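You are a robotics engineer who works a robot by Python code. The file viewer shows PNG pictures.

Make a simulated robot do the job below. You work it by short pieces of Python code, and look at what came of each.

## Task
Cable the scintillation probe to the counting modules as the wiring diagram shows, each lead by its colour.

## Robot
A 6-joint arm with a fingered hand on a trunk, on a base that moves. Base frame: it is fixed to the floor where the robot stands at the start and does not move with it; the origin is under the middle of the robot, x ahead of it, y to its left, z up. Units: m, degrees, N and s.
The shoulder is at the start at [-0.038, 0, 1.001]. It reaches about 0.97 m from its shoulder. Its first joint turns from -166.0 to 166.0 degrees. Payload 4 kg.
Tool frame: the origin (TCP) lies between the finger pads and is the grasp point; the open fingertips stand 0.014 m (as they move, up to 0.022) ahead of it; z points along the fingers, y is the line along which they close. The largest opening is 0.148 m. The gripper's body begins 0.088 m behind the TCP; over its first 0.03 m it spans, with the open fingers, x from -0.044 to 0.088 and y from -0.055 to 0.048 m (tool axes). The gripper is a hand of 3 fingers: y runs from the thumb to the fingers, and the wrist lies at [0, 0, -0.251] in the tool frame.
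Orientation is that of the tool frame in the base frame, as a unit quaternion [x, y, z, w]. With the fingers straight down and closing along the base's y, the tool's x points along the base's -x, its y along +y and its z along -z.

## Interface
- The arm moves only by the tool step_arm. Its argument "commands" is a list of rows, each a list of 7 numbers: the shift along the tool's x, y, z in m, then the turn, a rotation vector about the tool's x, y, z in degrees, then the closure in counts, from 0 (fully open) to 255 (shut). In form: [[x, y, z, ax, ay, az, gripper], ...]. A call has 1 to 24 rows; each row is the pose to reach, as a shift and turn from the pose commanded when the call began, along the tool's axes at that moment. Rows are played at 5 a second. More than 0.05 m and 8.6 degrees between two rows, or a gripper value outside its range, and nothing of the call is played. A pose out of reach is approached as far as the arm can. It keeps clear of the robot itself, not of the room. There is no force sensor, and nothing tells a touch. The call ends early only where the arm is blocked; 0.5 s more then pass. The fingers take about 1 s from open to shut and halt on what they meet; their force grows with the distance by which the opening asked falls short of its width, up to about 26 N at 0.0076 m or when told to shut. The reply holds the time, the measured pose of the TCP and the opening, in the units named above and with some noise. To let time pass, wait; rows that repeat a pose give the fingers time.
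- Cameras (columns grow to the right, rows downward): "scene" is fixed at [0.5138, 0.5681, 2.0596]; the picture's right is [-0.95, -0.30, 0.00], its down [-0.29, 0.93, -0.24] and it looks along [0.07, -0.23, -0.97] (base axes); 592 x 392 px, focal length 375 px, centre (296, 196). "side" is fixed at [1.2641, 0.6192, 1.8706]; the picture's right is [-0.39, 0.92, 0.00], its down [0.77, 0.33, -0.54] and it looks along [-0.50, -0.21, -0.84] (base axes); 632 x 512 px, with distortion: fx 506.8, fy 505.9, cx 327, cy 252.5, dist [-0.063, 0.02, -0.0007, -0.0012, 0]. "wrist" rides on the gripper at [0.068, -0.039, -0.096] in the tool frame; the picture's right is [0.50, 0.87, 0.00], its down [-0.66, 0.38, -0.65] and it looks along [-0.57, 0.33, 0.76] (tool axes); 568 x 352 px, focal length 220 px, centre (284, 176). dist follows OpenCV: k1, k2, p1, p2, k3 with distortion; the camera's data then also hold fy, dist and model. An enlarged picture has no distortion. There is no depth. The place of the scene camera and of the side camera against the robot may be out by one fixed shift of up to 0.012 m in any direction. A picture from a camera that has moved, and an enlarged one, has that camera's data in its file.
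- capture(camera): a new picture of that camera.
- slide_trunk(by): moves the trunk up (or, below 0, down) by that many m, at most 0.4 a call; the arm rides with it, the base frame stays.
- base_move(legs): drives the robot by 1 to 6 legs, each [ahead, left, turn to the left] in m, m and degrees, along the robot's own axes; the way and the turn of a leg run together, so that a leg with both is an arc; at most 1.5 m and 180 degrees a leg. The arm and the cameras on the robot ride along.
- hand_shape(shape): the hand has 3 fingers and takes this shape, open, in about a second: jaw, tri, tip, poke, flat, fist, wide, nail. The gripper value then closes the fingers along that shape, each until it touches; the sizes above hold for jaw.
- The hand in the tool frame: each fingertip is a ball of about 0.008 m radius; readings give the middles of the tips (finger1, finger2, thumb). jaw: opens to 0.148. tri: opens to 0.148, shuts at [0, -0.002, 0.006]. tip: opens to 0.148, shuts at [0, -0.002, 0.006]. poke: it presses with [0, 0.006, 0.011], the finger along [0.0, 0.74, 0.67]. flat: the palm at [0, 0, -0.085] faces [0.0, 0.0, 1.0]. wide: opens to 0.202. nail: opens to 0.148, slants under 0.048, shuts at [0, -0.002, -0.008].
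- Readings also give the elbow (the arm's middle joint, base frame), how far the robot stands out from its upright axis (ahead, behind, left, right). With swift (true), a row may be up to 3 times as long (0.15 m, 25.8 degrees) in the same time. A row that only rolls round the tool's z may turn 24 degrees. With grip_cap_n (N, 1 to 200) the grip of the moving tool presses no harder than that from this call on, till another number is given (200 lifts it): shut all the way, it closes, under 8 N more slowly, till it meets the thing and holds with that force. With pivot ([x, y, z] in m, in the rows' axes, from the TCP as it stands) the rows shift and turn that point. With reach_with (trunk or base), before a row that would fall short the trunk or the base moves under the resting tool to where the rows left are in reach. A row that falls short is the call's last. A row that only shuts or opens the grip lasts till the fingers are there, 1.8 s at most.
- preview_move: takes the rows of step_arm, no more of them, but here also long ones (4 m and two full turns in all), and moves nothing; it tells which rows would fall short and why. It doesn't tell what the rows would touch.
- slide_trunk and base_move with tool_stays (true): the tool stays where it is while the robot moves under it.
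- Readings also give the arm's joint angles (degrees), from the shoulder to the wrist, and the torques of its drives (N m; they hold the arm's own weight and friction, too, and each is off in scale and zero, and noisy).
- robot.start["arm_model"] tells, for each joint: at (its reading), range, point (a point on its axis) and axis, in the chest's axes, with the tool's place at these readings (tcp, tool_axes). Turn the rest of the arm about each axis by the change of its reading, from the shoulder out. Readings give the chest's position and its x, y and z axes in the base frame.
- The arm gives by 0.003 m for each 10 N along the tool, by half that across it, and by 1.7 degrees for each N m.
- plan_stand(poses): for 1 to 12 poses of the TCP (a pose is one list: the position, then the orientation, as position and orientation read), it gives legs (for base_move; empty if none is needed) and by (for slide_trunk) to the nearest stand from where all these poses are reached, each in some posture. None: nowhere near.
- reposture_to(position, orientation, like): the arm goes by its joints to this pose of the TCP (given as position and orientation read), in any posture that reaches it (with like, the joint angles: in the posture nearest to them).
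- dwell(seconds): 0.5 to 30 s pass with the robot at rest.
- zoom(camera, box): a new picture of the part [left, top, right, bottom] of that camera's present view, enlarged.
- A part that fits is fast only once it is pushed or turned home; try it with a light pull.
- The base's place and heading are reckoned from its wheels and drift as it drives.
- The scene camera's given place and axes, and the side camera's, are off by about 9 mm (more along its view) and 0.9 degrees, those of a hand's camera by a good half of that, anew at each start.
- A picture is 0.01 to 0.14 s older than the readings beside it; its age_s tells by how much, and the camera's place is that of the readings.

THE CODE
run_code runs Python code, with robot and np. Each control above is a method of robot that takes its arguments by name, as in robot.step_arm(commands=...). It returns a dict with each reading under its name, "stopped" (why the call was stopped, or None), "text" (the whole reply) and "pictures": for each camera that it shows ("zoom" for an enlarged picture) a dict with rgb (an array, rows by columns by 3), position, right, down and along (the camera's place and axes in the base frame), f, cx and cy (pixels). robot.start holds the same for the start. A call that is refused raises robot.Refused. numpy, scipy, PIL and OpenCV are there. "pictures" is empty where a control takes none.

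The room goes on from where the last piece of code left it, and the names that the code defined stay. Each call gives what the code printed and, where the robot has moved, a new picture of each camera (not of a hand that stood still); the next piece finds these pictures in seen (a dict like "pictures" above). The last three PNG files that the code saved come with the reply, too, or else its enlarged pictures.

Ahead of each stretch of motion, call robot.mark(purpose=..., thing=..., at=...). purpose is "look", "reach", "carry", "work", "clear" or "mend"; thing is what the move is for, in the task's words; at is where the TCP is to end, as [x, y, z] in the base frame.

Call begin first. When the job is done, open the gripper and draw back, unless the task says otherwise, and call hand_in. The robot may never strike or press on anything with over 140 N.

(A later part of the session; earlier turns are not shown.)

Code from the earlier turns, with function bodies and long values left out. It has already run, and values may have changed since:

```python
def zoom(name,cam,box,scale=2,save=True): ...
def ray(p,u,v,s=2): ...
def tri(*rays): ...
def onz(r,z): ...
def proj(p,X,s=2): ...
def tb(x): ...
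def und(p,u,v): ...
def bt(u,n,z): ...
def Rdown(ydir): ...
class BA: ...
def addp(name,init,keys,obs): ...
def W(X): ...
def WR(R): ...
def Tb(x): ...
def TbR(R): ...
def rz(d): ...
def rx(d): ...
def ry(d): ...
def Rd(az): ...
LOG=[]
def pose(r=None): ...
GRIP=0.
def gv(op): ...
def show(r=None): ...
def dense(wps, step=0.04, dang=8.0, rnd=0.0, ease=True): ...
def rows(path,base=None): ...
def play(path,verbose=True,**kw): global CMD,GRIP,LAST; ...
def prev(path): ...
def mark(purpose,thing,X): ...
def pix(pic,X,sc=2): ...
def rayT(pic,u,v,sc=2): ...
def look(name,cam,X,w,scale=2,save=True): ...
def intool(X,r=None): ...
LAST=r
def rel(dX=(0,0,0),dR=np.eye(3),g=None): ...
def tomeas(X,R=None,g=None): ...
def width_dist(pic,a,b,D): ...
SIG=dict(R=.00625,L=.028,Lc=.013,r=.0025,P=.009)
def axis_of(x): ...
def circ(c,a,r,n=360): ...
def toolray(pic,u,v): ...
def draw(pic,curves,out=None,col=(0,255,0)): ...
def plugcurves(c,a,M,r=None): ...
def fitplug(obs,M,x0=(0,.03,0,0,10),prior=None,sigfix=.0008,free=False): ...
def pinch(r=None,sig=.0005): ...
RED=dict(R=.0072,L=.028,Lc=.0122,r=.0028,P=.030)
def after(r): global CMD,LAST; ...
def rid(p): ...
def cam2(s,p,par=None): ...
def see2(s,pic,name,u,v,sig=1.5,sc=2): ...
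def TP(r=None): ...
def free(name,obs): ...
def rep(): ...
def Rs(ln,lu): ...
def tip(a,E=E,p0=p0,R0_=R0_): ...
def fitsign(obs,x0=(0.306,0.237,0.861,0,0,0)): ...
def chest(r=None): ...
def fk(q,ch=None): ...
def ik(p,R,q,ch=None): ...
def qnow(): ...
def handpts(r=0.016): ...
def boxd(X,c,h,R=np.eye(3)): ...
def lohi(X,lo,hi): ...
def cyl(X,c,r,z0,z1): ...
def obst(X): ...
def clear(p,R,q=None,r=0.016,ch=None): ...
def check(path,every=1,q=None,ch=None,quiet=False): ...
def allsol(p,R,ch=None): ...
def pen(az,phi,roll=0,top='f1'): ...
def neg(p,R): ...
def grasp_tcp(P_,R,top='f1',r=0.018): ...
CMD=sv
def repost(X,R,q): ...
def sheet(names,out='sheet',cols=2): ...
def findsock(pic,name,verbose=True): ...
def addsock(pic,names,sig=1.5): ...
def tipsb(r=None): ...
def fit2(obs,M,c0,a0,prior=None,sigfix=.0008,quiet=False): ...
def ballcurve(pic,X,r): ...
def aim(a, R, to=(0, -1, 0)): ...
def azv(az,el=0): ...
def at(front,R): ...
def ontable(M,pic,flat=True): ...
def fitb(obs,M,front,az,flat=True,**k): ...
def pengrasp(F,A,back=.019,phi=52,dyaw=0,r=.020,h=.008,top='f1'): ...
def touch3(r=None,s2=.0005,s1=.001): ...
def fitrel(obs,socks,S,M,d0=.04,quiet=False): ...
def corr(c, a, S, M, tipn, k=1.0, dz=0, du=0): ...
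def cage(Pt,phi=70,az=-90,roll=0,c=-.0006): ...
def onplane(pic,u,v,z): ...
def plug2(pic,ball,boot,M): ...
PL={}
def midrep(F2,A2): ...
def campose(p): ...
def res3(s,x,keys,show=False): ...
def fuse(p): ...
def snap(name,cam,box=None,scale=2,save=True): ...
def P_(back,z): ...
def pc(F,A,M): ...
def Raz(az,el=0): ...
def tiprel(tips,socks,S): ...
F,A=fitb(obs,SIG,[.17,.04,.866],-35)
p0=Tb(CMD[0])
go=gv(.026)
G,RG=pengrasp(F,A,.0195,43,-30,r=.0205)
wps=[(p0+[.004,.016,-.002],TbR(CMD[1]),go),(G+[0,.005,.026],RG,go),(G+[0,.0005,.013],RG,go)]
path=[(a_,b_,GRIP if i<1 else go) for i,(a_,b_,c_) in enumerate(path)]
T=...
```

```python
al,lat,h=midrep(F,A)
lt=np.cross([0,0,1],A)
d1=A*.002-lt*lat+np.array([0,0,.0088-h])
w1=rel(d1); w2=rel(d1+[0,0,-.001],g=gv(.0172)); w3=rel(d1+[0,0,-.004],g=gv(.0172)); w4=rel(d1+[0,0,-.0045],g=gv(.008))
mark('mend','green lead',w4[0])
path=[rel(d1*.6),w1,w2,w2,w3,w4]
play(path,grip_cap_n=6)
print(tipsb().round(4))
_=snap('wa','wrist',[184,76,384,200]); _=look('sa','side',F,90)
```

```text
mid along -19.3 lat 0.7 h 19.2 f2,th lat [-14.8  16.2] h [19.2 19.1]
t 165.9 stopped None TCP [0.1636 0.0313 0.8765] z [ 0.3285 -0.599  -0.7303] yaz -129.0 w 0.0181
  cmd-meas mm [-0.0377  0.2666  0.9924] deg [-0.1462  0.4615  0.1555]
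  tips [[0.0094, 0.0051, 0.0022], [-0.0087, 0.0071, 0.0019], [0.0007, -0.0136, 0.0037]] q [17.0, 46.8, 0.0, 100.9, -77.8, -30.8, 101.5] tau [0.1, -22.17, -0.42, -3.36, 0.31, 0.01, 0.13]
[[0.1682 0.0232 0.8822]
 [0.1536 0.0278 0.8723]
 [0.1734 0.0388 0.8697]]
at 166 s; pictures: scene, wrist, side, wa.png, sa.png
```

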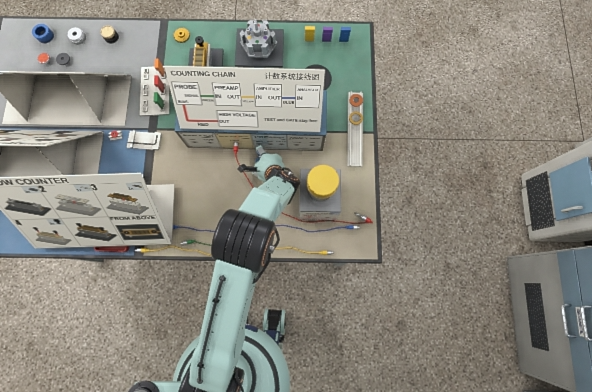

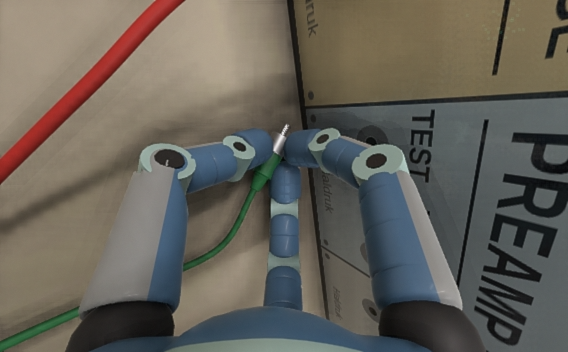

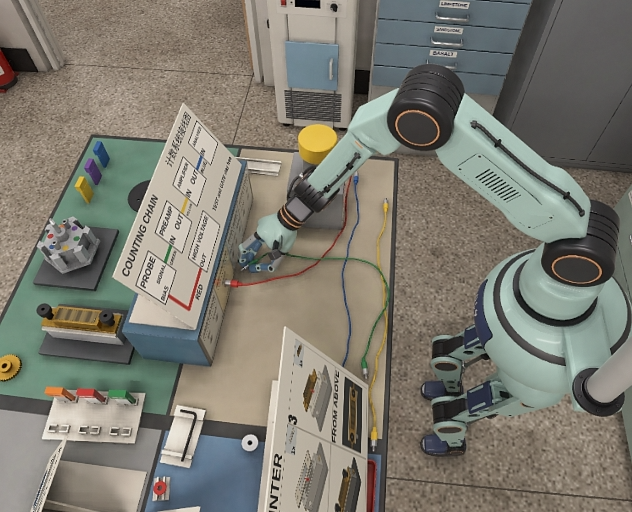

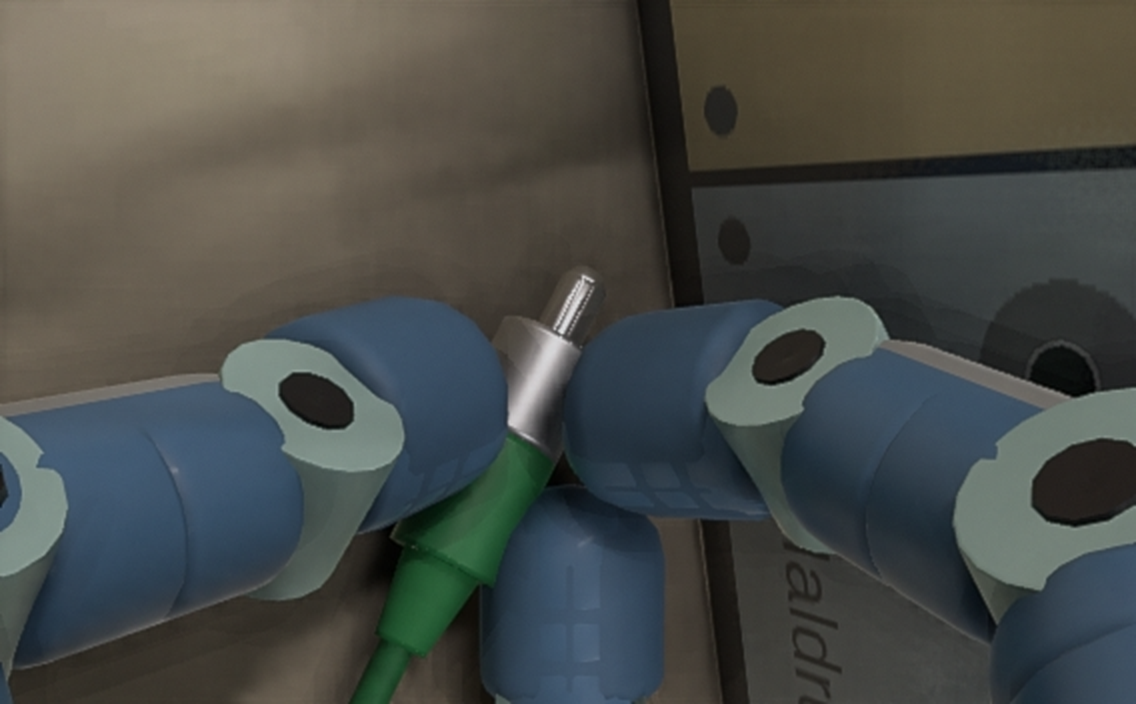

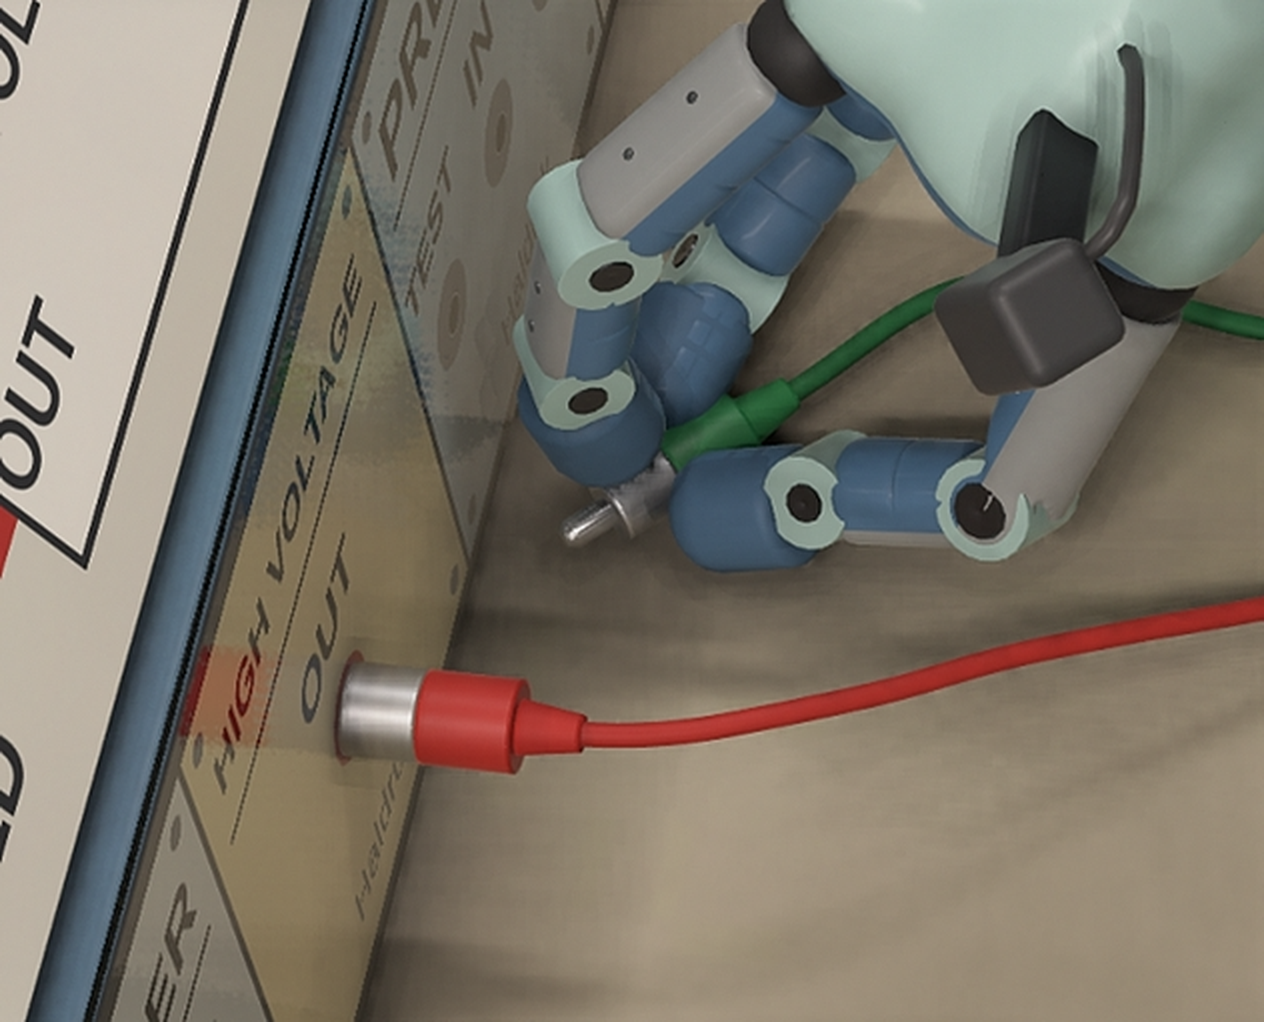

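```python
def tri(d):
    A_=np.zeros((3,3));b=np.zeros(3);rs=[rayT(k,*v) for k,v in d.items()]
    for o,dd in rs:
        M_=np.eye(3)-np.outer(dd,dd);A_+=M_;b+=M_@o
    x=np.linalg.solve(A_,b); return x,[round(1000*np.linalg.norm(np.cross(x-o,dd)),1) for o,dd in rs]
for nm,a,b in [('ball',(580,290),(577,529)),('boot',(397,645),(791,394))]:
    print(nm,onplane('wa',*a,.86625).round(4),onplane('sa',*b,.86625).round(4),tri({'wa':a,'sa':b}))
F1,A1=plug2('wa',(580,290),(397,645),SIG); midrep(F1,A1); T=tipsb(); print('along',((T-F1)@A1*1e3).round(1),'lat',((T-F1)@np.cross([0,0,1],A1)*1e3).round(1))
_=look('e1','scene',[-.16,.36,.86],70); _=look('e2','side',[-.15,.36,.86],100); _=look('e3','side',[.3,.36,.86],100)
```

```text
ball [0.1811 0.0167 0.8662] [0.1812 0.0166 0.8662] (array([0.1811, 0.0165, 0.866 ]), [np.float64(0.0), np.float64(0.0)])
boot [0.1503 0.0472 0.8662] [0.1507 0.0471 0.8662] (array([0.1499, 0.0468, 0.8653]), [np.float64(0.1), np.float64(0.1)])
front [0.1768 0.021  0.8662] az -44.6 len 43.3
mid along -17.9 lat -0.2 h 11.4 f2,th lat [-11.1  10.6] h [12.7 10.1]
along [ -7.5 -21.1 -14.8] lat [ -4.1 -11.1  10.6]
at 166 s; pictures: e1.png, e2.png, e3.png
```

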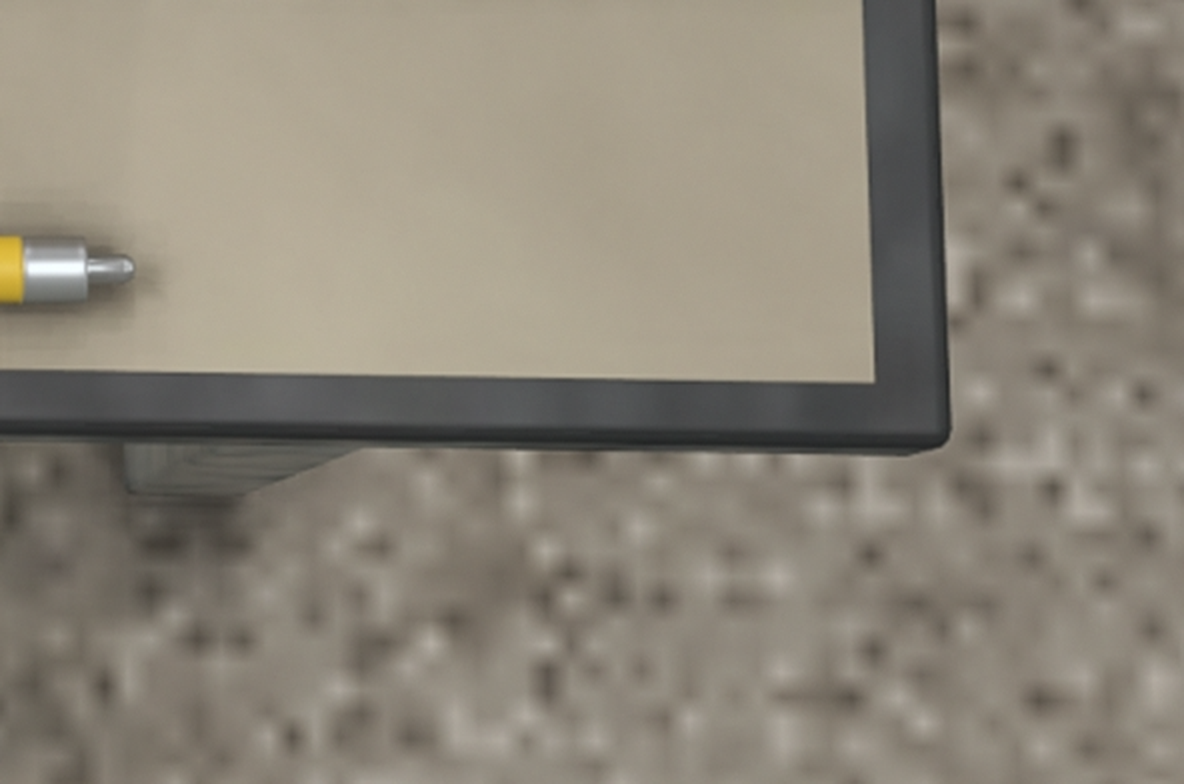

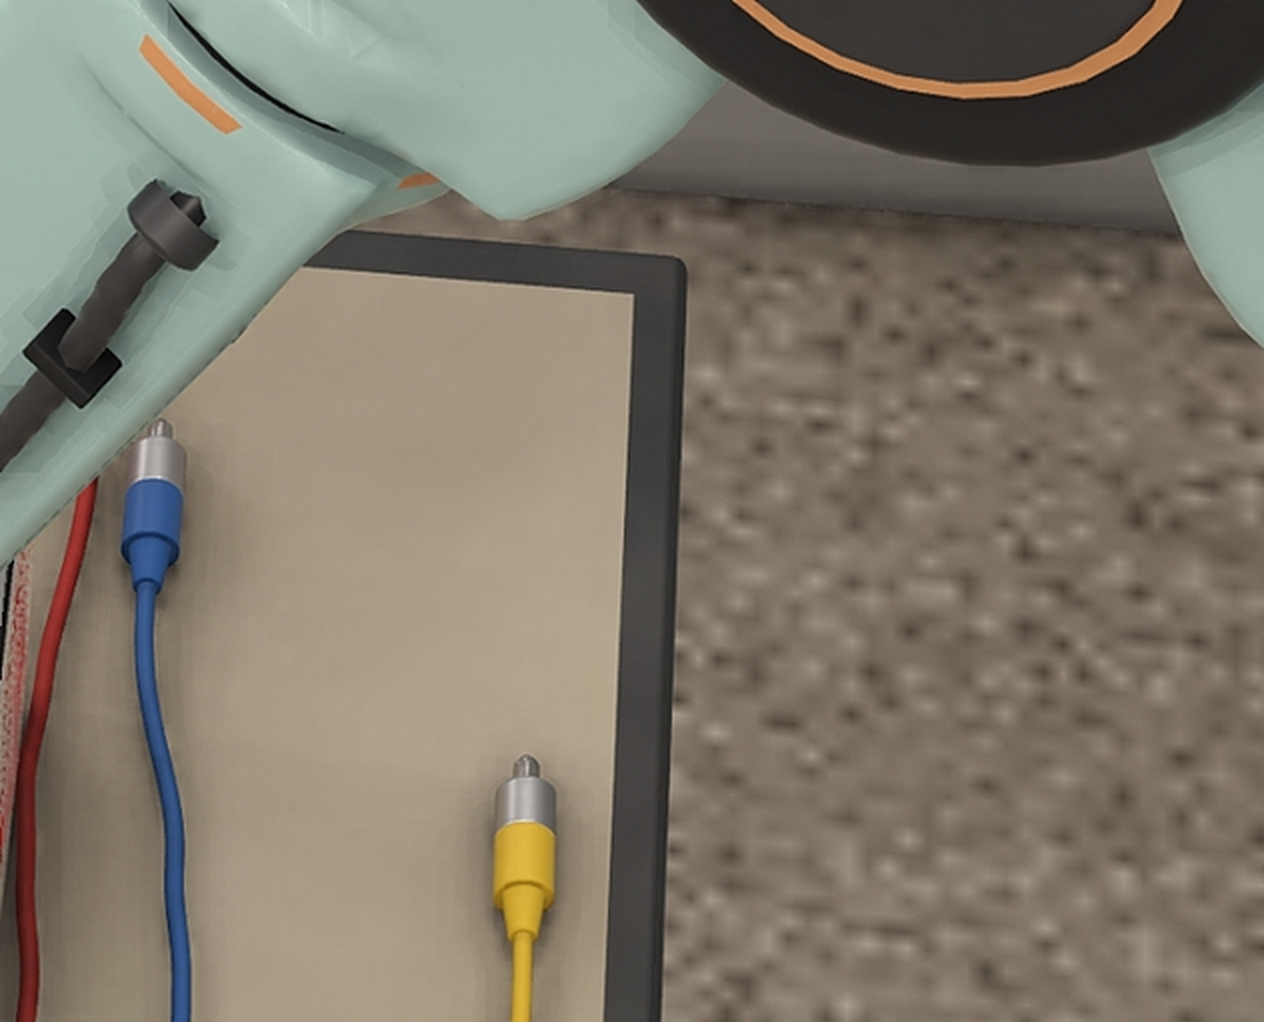

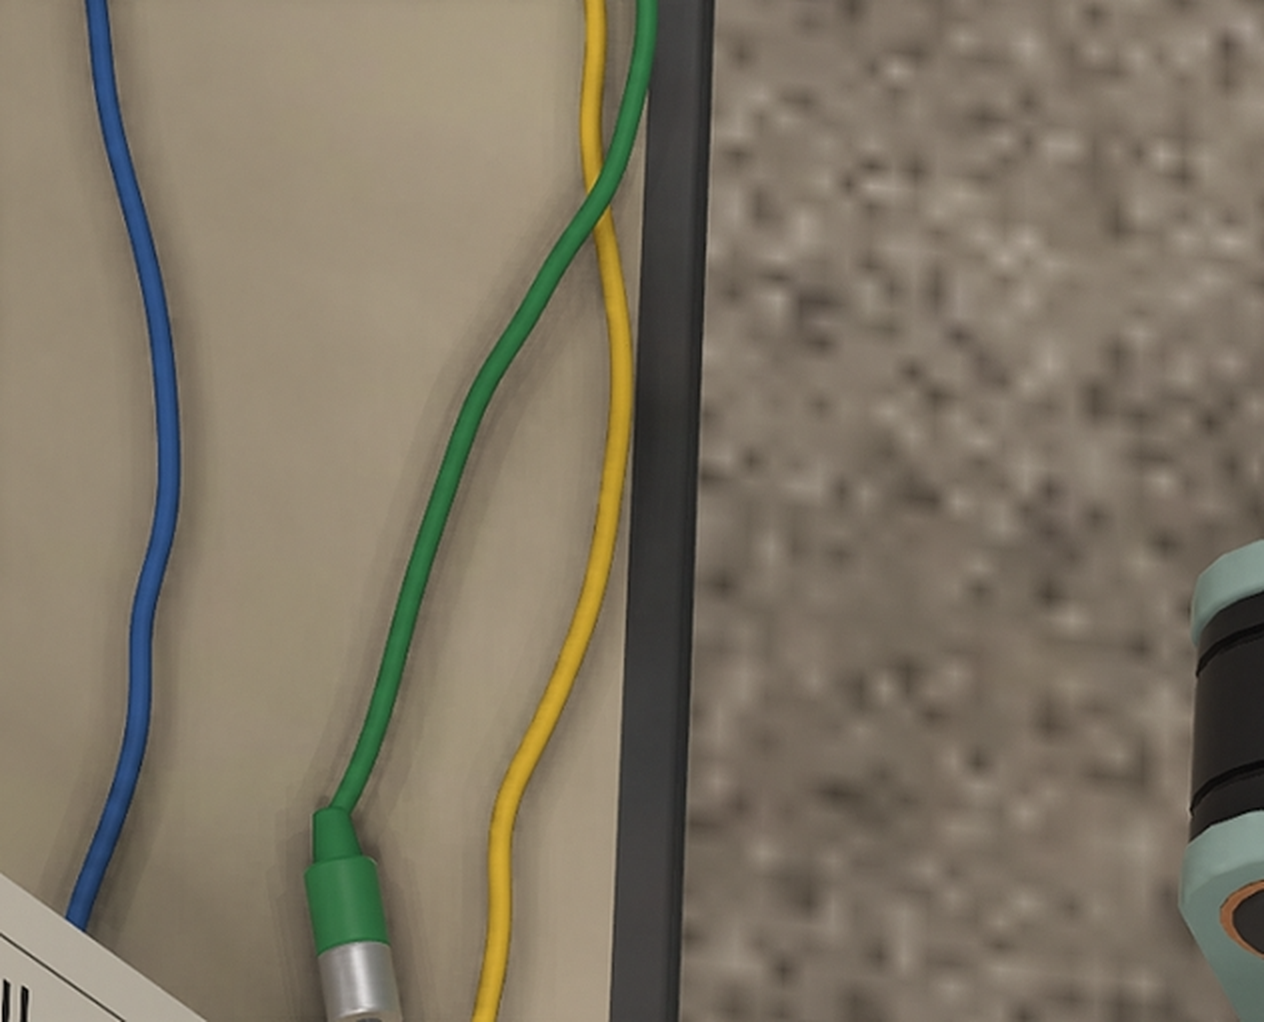

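```python
for pic,pts in [('e1',[(20,370),(400,376),(874,382),(400,428),(400,437),(400,447),(865,20),(935,20)]),('e2',[(633,294),(625,550),(607,1000),(686,294),(677,550),(662,1000)]),('e3',[(630,500),(695,500),(612,1000),(680,1000),(714,20)])]:
    print(pic,'cam',rayT(pic,0,0)[0].round(3))
    for p_ in pts: print('  ',p_,onplane(pic,*p_,.86).round(4))
```

```text
e1 cam [0.042 0.44  2.057]
   (20, 370) [-0.0543  0.3589  0.86  ]
   (400, 376) [-0.1251  0.3584  0.86  ]
   (874, 382) [-0.2133  0.3574  0.86  ]
   (400, 428) [-0.125   0.3679  0.86  ]
   (400, 437) [-0.125   0.3696  0.86  ]
   (400, 447) [-0.1249  0.3714  0.86  ]
   (865, 20) [-0.2134  0.2899  0.86  ]
   (935, 20) [-0.2266  0.2896  0.86  ]
e2 cam [0.77  0.272 1.876]
   (633, 294) [-0.2135  0.3575  0.86  ]
   (625, 550) [-0.1393  0.3586  0.86  ]
   (607, 1000) [-0.019   0.3596  0.86  ]
   (686, 294) [-0.2148  0.3691  0.86  ]
   (677, 550) [-0.1406  0.3696  0.86  ]
   (662, 1000) [-0.0203  0.3706  0.86  ]
e3 cam [0.77  0.272 1.876]
   (630, 500) [0.2994 0.361  0.86  ]
   (695, 500) [0.2981 0.3723 0.86  ]
   (612, 1000) [0.3902 0.3621 0.86  ]
   (680, 1000) [0.3889 0.3734 0.86  ]
   (714, 20) [0.2024 0.372  0.86  ]
at 166 s; pictures: none, as the robot has not moved
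```

```python
def nedge(u): return .3698+.0062*(u+.14)
for r in LOG:
    if r['clock'] in (105.0,106.8,118.9,130.0,147.1,148.2,150.0,152.5,154.4,159.3,165.9):
        T=tipsb(r); print(r['clock'],'h',((T[:,2]-.86)*1e3).round(1),'pair dist %.1f'%(1e3*np.linalg.norm(T[1]-T[2])),'r',(np.linalg.norm(np.array(r['fingertips'])[:,:2],axis=1)*1e3).round(1),'z',np.array(r['fingertips'])[:,2]*1e3,r['grip_width'])
p0,R0_=Tb(CMD[0]),TbR(CMD[1]); g=GRIP
wps=[(p0+[0,.004,.018],R0_,g),([.165,.10,.897],pen(-72,40),g),([.14,.22,.897],pen(-100,30),g),([.06,.315,.897],pen(-140,22),g),([-.05,.34,.897],pen(-172,32),g),([-.15,.356,.890],pen(-186,45),g)]
path=dense(wps,.04,8,rnd=1.0)
q=check(path,2)
```

```text
105.0 h [27.1 12.  10.3] pair dist 27.0 r [11.4 13.5 17. ] z [2.9 4.5 5.6] 0.0205
106.8 h [61.5 53.4 49. ] pair dist 25.4 r [ 5.1 11.7 15.5] z [0.1 3.4 4.1] 0.0187
118.9 h [47.8 33.7 32.5] pair dist 26.0 r [10.3 13.7 16.2] z [2.7 4.4 5. ] 0.0187
130.0 h [68.5 50.6 51.4] pair dist 24.1 r [12.2 14.  12.9] z [3.2 4.4 4. ] 0.0186
147.1 h [19.7  9.9  9.6] pair dist 22.1 r [ 7.  12.9 11. ] z [2.4 3.9 4. ] 0.016
148.2 h [32.3 19.6 17.9] pair dist 24.9 r [ 8.8 14.5 14.1] z [2.4 4.1 5.2] 0.0146
150.0 h [33.6 20.9 19.2] pair dist 24.9 r [ 8.8 14.5 14.1] z [2.4 4.1 5.2] 0.0147
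152.5 h [27.2  8.5  8.4] pair dist 26.0 r [16.4 15.7 14.1] z [4.6 5.9 5.2] 0.0174
154.4 h [40.7 27.4 27.1] pair dist 23.9 r [ 9.7 13.9 14.1] z [4.8 5.8 5.2] 0.0141
159.3 h [71.2 59.1 59. ] pair dist 22.1 r [ 7.4 13.6 11.5] z [2.4 6.2 5.5] 0.0104
165.9 h [22.6 12.7 10.1] pair dist 22.8 r [10.7 11.2 13.6] z [2.2 1.9 3.7] 0.0181
0 [0.164 0.042 0.891] [ 17.  44. 104. -76. -30. 101.] dq 3 
2 [0.161 0.117 0.897] [ 15.  35. 121. -48. -25.  84.] dq 15 
4 [0.148 0.18  0.897] [ 13.  30. 132. -22. -21.  72.] dq 13 
6 [0.129 0.232 0.897] [ 12.  26. 138.   2. -19.  63.] dq 11 
8 [0.099 0.269 0.897] [ 14.  25. 140.  20. -16.  57.] dq 9 
10 [0.068 0.304 0.897] [ 17.  23. 141.  42. -14.  47.] dq 11 
12 [0.023 0.323 0.897] [ 21.  25. 140.  59. -18.  41.] dq 7 
14 [-0.027  0.335  0.897] [ 24.  27. 137.  70. -23.  41.] dq 5 
16 [-0.095  0.347  0.894] [ 28.  33. 132.  75. -31.  44.] dq 5 
18 [-0.15   0.356  0.89 ] [ 31.  38. 126.  77. -39.  46.] dq 2 
rows 19 max dq 15 {'table': (12, 'f150', 18), 'bin': (19, 'f30', 0), 'diag': (52, 'f30', 0), 'probe': (10, 'cam', 13), 'sign': (198, 'cam', 4)}
at 166 s; pictures: none, as the robot has not moved
```

```python
lt=np.cross([0,0,1],A1)
mark('mend','green lead',rel([0,0,-.002])[0])
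path=[rel([0,0,0],g=gv(.0205)),rel([0,0,-.0015],g=gv(.0205)),rel([0,0,-.002],g=gv(.017)),rel([0,0,-.0025],g=gv(.009))]
play(path)
def pairrep(r=None):
    T=tipsb(r); r=r or LAST; print('h',((T[:,2]-.86)*1e3).round(1),'pair dist %.1f'%(1e3*np.linalg.norm(T[1]-T[2])),'r',(np.linalg.norm(np.array(r['fingertips'])[:,:2],axis=1)*1e3).round(1),'z',np.array(r['fingertips'])[:,2]*1e3,'w',r['grip_width'])
pairrep()
_=snap('wa','wrist',[184,76,384,200]); _=look('sa','side',F,90)
```

```text
t 167.4 stopped None TCP [0.1648 0.0311 0.8764] z [ 0.3292 -0.5987 -0.7302] yaz -128.9 w 0.0157
  cmd-meas mm [-1.2427  0.4342 -1.4076] deg [-0.1218  0.4274  0.0498]
  tips [[0.0061, 0.0038, 0.0036], [-0.0091, 0.008, 0.0046], [0.0003, -0.013, 0.0031]] q [17.1, 46.9, 0.0, 101.0, -77.5, -31.1, 101.3] tau [1.64, -18.96, -0.33, -2.91, 0.23, 0.6, -0.09]
h [18.7 10.3 10. ] pair dist 23.1 r [ 7.2 12.1 13. ] z [3.6 4.6 3.1] w 0.0157
at 167 s; pictures: scene, wrist, side, wa.png, sa.png
```

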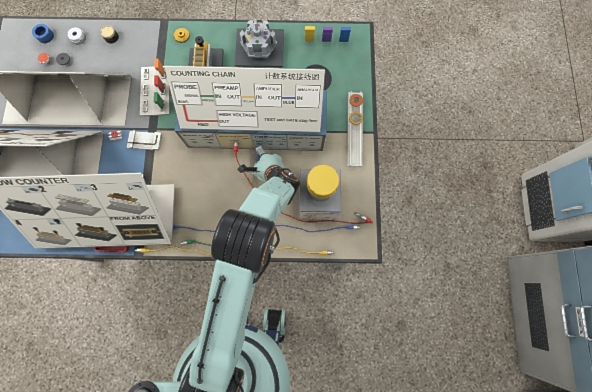

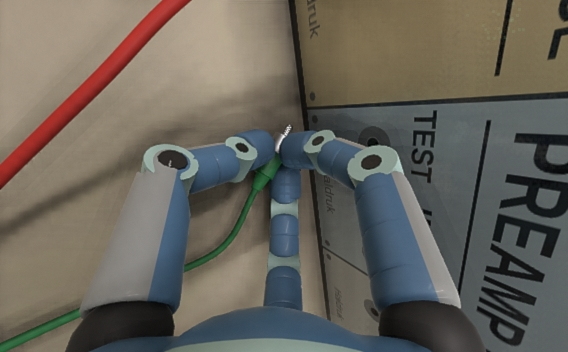

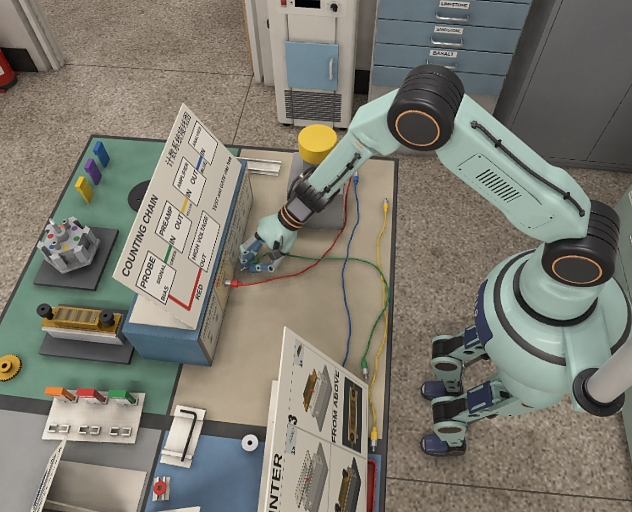

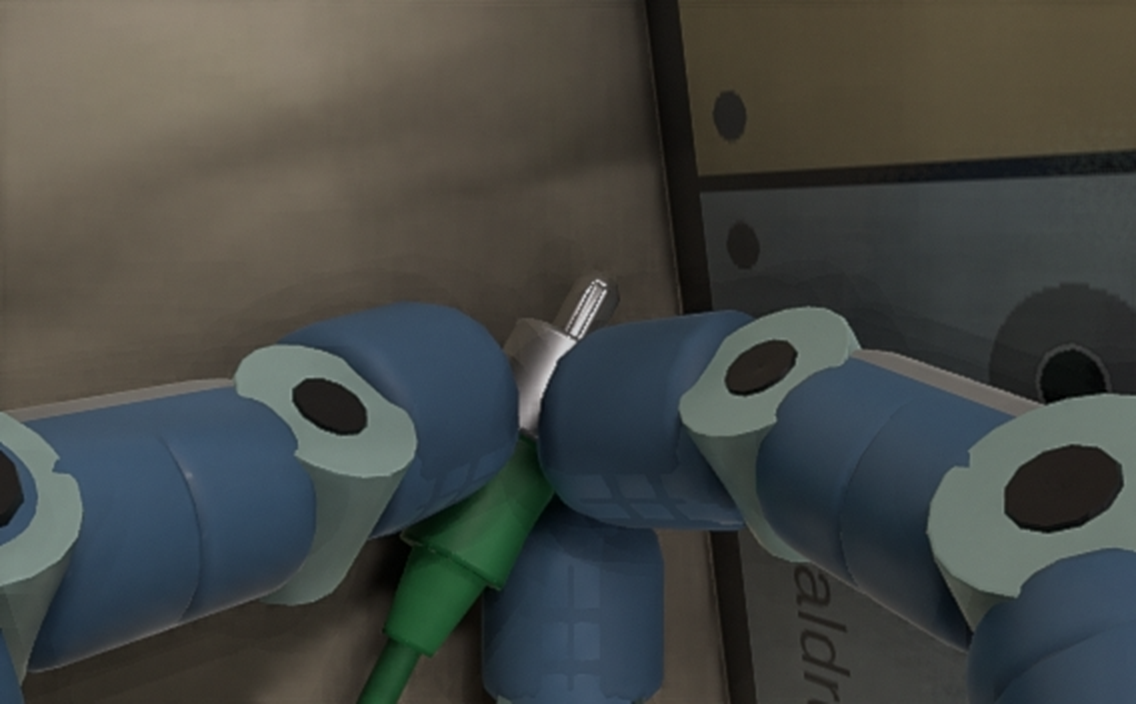

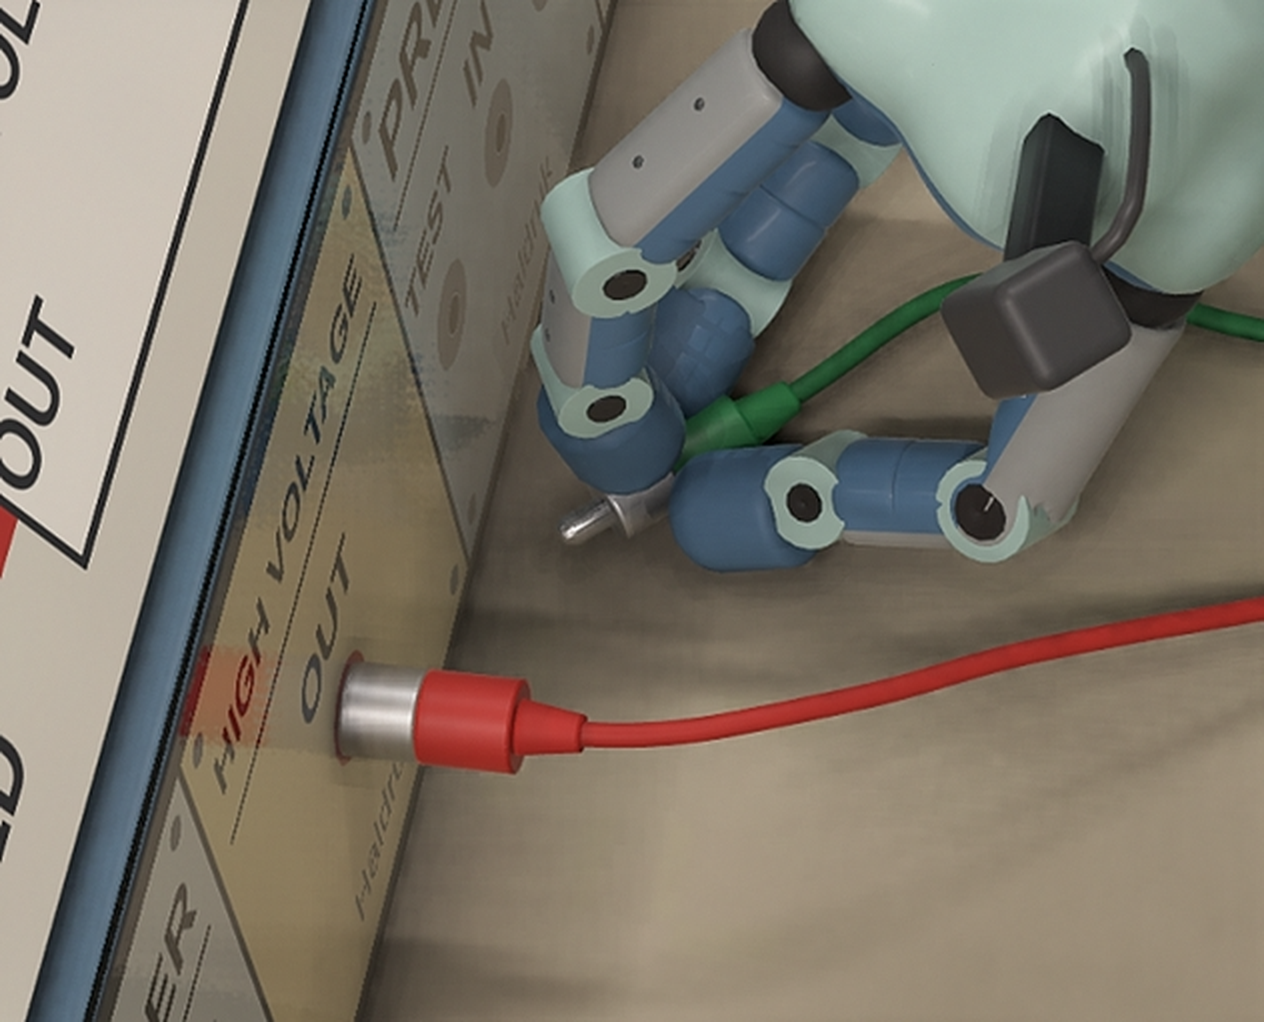

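```python
p0,R0_=Tb(CMD[0]),TbR(CMD[1]); g=GRIP
RE=pen(-186,45)
wps=[([.165,.10,.897],pen(-72,40),g),([.14,.225,.897],pen(-100,30),g),([.06,.32,.897],pen(-140,22),g),([-.05,.343,.897],pen(-172,32),g),([-.148,.357,.893],RE,g),([-.152,.358,.8795],RE,g)]
mark('carry','green lead',wps[-1][0])
play([rel([0,.0005,.005]),rel([0,.002,.012]),rel([0,.008,.02])],verbose=False); pairrep()
T=tipsb()
if np.linalg.norm(T[1]-T[2])>.0205:
    play(dense(wps,.04,8,rnd=1.0)); pairrep()
    _=snap('wa','wrist',[164,66,404,215]); _=look('sa','side',[-.15,.358,.87],100); _=look('ca','scene',[-.15,.358,.87],90)
else:
    _=snap('wa','wrist',[164,66,404,215])
```

```text
h [37.8 28.6 27.5] pair dist 18.0 r [ 9.4  9.6 11. ] z [4.  3.5 4.3] w 0.0117
at 169 s; pictures: scene, wrist, side, wa.png
```

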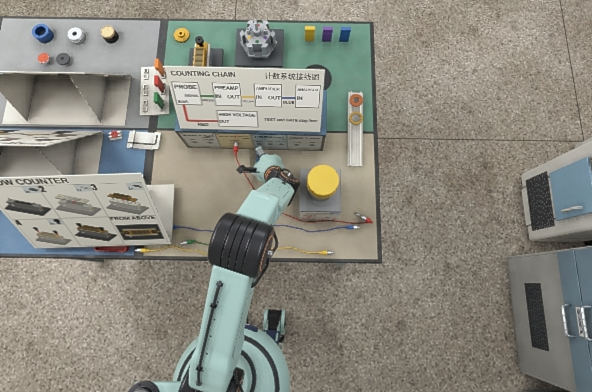

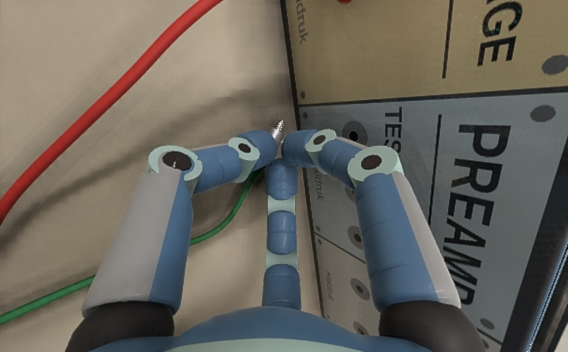

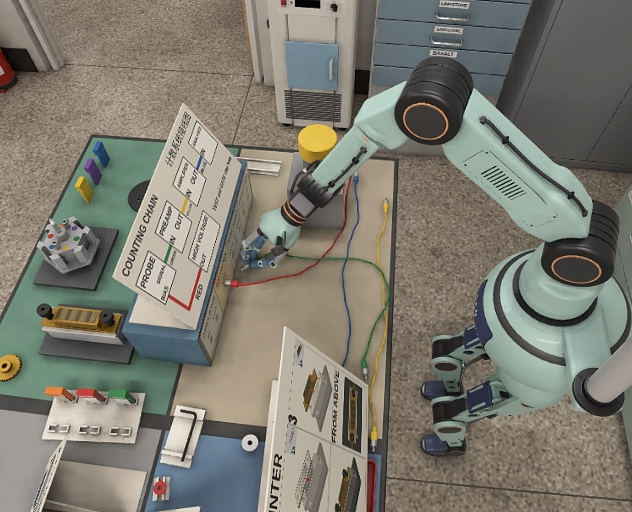

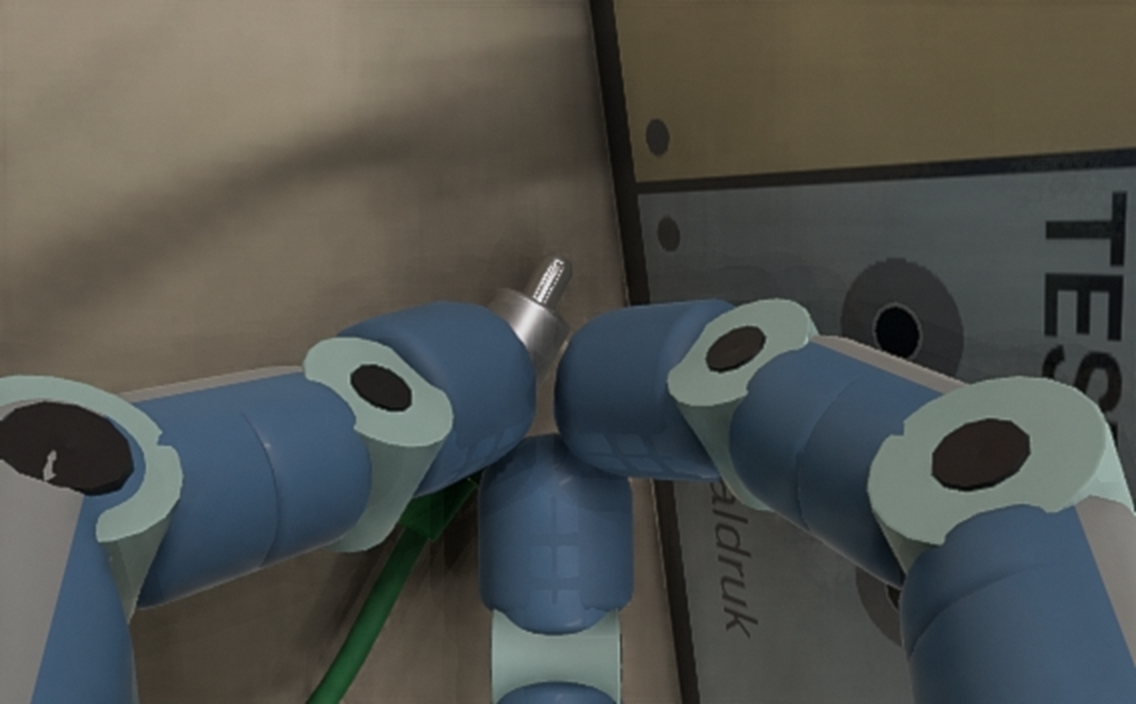

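```python
_=look('sa','side',F,90)
print(onplane('wa',556,272,.86625).round(4))
print(LAST['text'])
```

```text
[0.1812 0.016  0.8662]
clock: 168.5
position: [0.7645, 0.2344, 0.8943]
orientation: [0.923, -0.116, 0.294, 0.219]
grip_width: 0.0117
shape: jaw
fingertips: [[0.0078, 0.0053, 0.004], [-0.0081, 0.0051, 0.0035], [0.0, -0.011, 0.0043]]
joint angles: [17.3, 44.0, 0.0, 103.3, -78.6, -30.9, 102.3]
joint torques: [-0.06, -23.51, -0.55, -4.03, 0.4, -0.4, 0.13]
elbow: [0.6453, 0.5469, 1.3717]
joints allow a turn about the tool's z of: [70.0, -270.0]
trunk travel left (down, up): [-0.3, 0.017]
robot x, y, heading: [0.6422, 0.8411, -71.5]
stands out: [0.64, 0.26, 0.349, 0.26]
chest position: [0.6247, 0.8826, 1.1556]
chest axes: [[0.3136, -0.9444, -0.0991], [0.9491, 0.3151, 0.0], [0.0312, -0.094, 0.9951]]
at 169 s; pictures: sa.png
```

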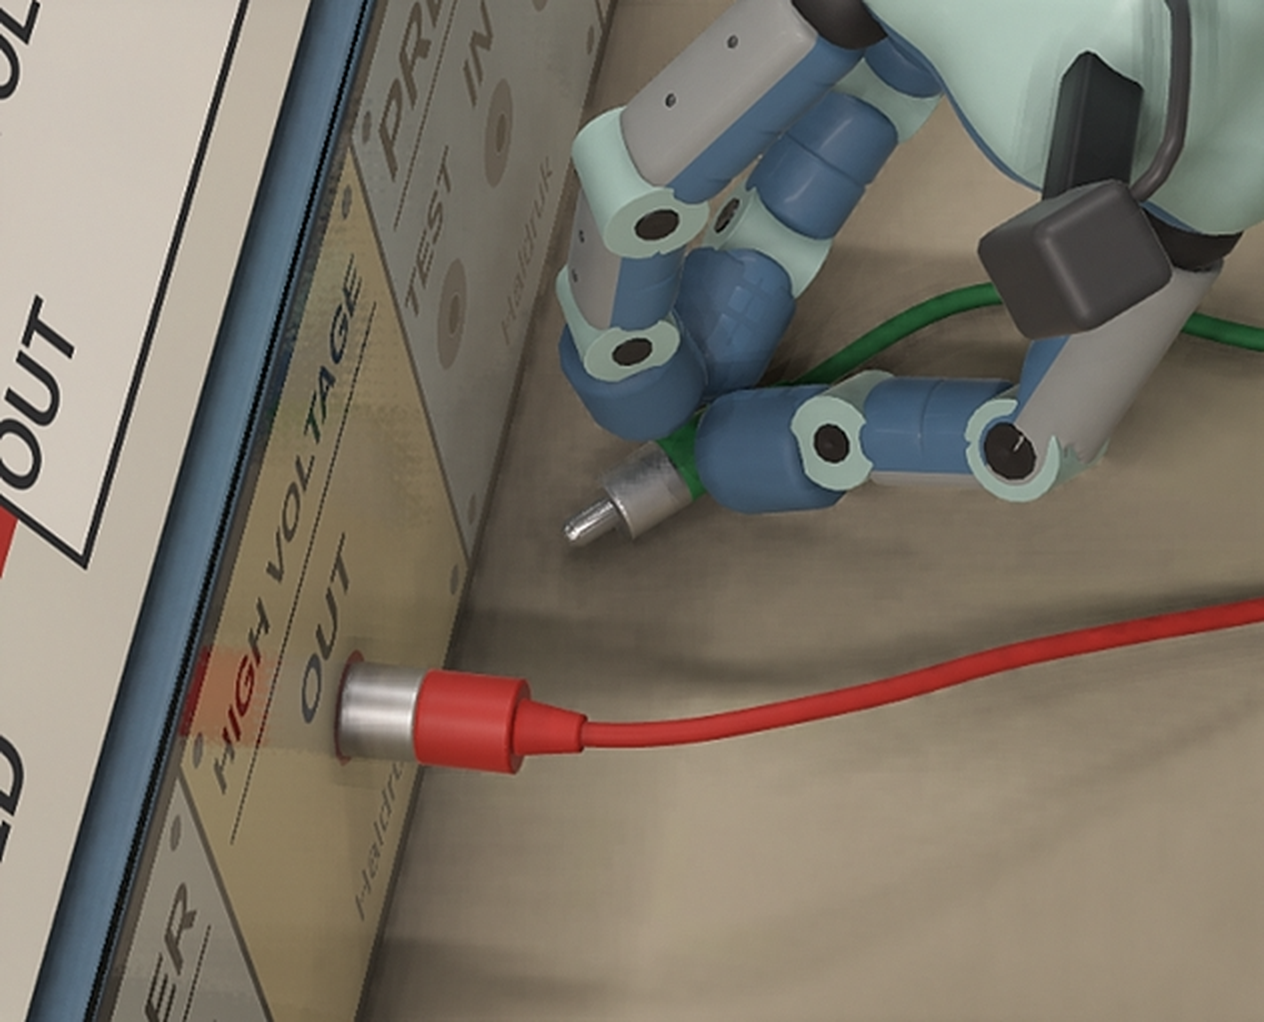

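```python
F1,A1=plug2('sa',(578,529),(791,394),SIG)
F1=onplane('sa',578,529,.86625)-A1*.0063
for az,phi in[(-66,60),(-70,60),(-74,60),(-70,57)]:
    R=pen(az,phi); Pm=F1-A1*.019; Pm[2]=.8687
    X=grasp_tcp(Pm,R,'f1',.0165); q,e=ik(X,R,qnow()); print(az,phi,X.round(4),q.round(0),clear(X,R,q,.019))
```

```text
front [0.1769 0.021  0.8662] az -44.9 len 43.0
-66 60 [0.1628 0.0356 0.8788] [ 19.  51. 108. -51. -51.  75.] {'table': (-3, 'f150'), 'bin': (14, 'f30'), 'diag': (66, 'f30'), 'probe': (-18, 'wrist'), 'sign': (231, 'cam')}
-70 60 [0.1629 0.0356 0.8788] [ 18.  51. 110. -44. -51.  72.] {'table': (-3, 'f150'), 'bin': (14, 'f30'), 'diag': (66, 'f30'), 'probe': (-4, 'wrist'), 'sign': (225, 'cam')}
-74 60 [0.1629 0.0357 0.8788] [ 16.  50. 112. -37. -51.  70.] {'table': (-3, 'f150'), 'bin': (14, 'f30'), 'diag': (67, 'f30'), 'probe': (11, 'wrist'), 'sign': (219, 'cam')}
-70 57 [0.1631 0.0351 0.8789] [ 18.  49. 110. -45. -46.  75.] {'table': (-2, 'f150'), 'bin': (12, 'f30'), 'diag': (64, 'f30'), 'probe': (1, 'wrist'), 'sign': (225, 'cam')}
at 169 s; pictures: none, as the robot has not moved
```

```python
R=pen(-75,60); Pm=F1-A1*.016; Pm[2]=.8687
X=grasp_tcp(Pm,R,'f1',.0165); off=Tb(CMD[0])-TP()[0]; off[2]=0; print(off)
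def zz(X,z): return np.array([X[0],X[1],z])
X=X+off
mark('mend','green lead',zz(X,.876))
path=dense([(zz(X,.891),R,gv(.026))],.04,7,ease=False)+[(zz(X,.8845),R,gv(.026)),(zz(X,.8805),R,gv(.026)),(zz(X,.878),R,gv(.018)),(zz(X,.876),R,gv(.018)),(zz(X,.8755),R,gv(.011))]
check(path,3)
play(path,grip_cap_n=4); pairrep()
_=snap('wa','wrist',[184,76,384,200]); _=look('sa','side',F,90)
```

```text
[-0.0005  0.0003  0.    ]
0 [0.164 0.038 0.894] [ 17.  44. 107. -64. -34.  90.] dq 14 
3 [0.165 0.034 0.891] [ 16.  48. 113. -36. -50.  70.] dq 8 
6 [0.165 0.034 0.878] [ 16.  50. 112. -35. -50.  70.] dq 0 
8 [0.165 0.034 0.876] [ 16.  50. 112. -35. -51.  69.] dq 0 
rows 9 max dq 14 {'table': (-5, 'f150', 7), 'bin': (11, 'tip', 3), 'diag': (50, 'f30', 0), 'probe': (16, 'wrist', 2), 'sign': (215, 'cam', 8)}
t 170.8 stopped None TCP [0.1656 0.0328 0.8767] z [ 0.2297 -0.8342 -0.5014] yaz -148.5 w 0.0218
  cmd-meas mm [-1.0121  1.1036 -1.2   ] deg [-0.1236  0.0955 -0.3245]
  tips [[0.0107, 0.0074, 0.0035], [-0.0122, 0.0092, 0.0041], [-0.0002, -0.0149, 0.0043]] q [15.7, 50.4, 0.0, 111.7, -35.4, -50.3, 69.9] tau [0.41, -19.74, -0.41, -2.01, 0.41, 0.08, 0.06]
h [26.2  9.5  8. ] pair dist 26.9 r [13.  15.3 14.9] z [3.5 4.1 4.3] w 0.0218
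at 171 s; pictures: scene, wrist, side, wa.png, sa.png
```

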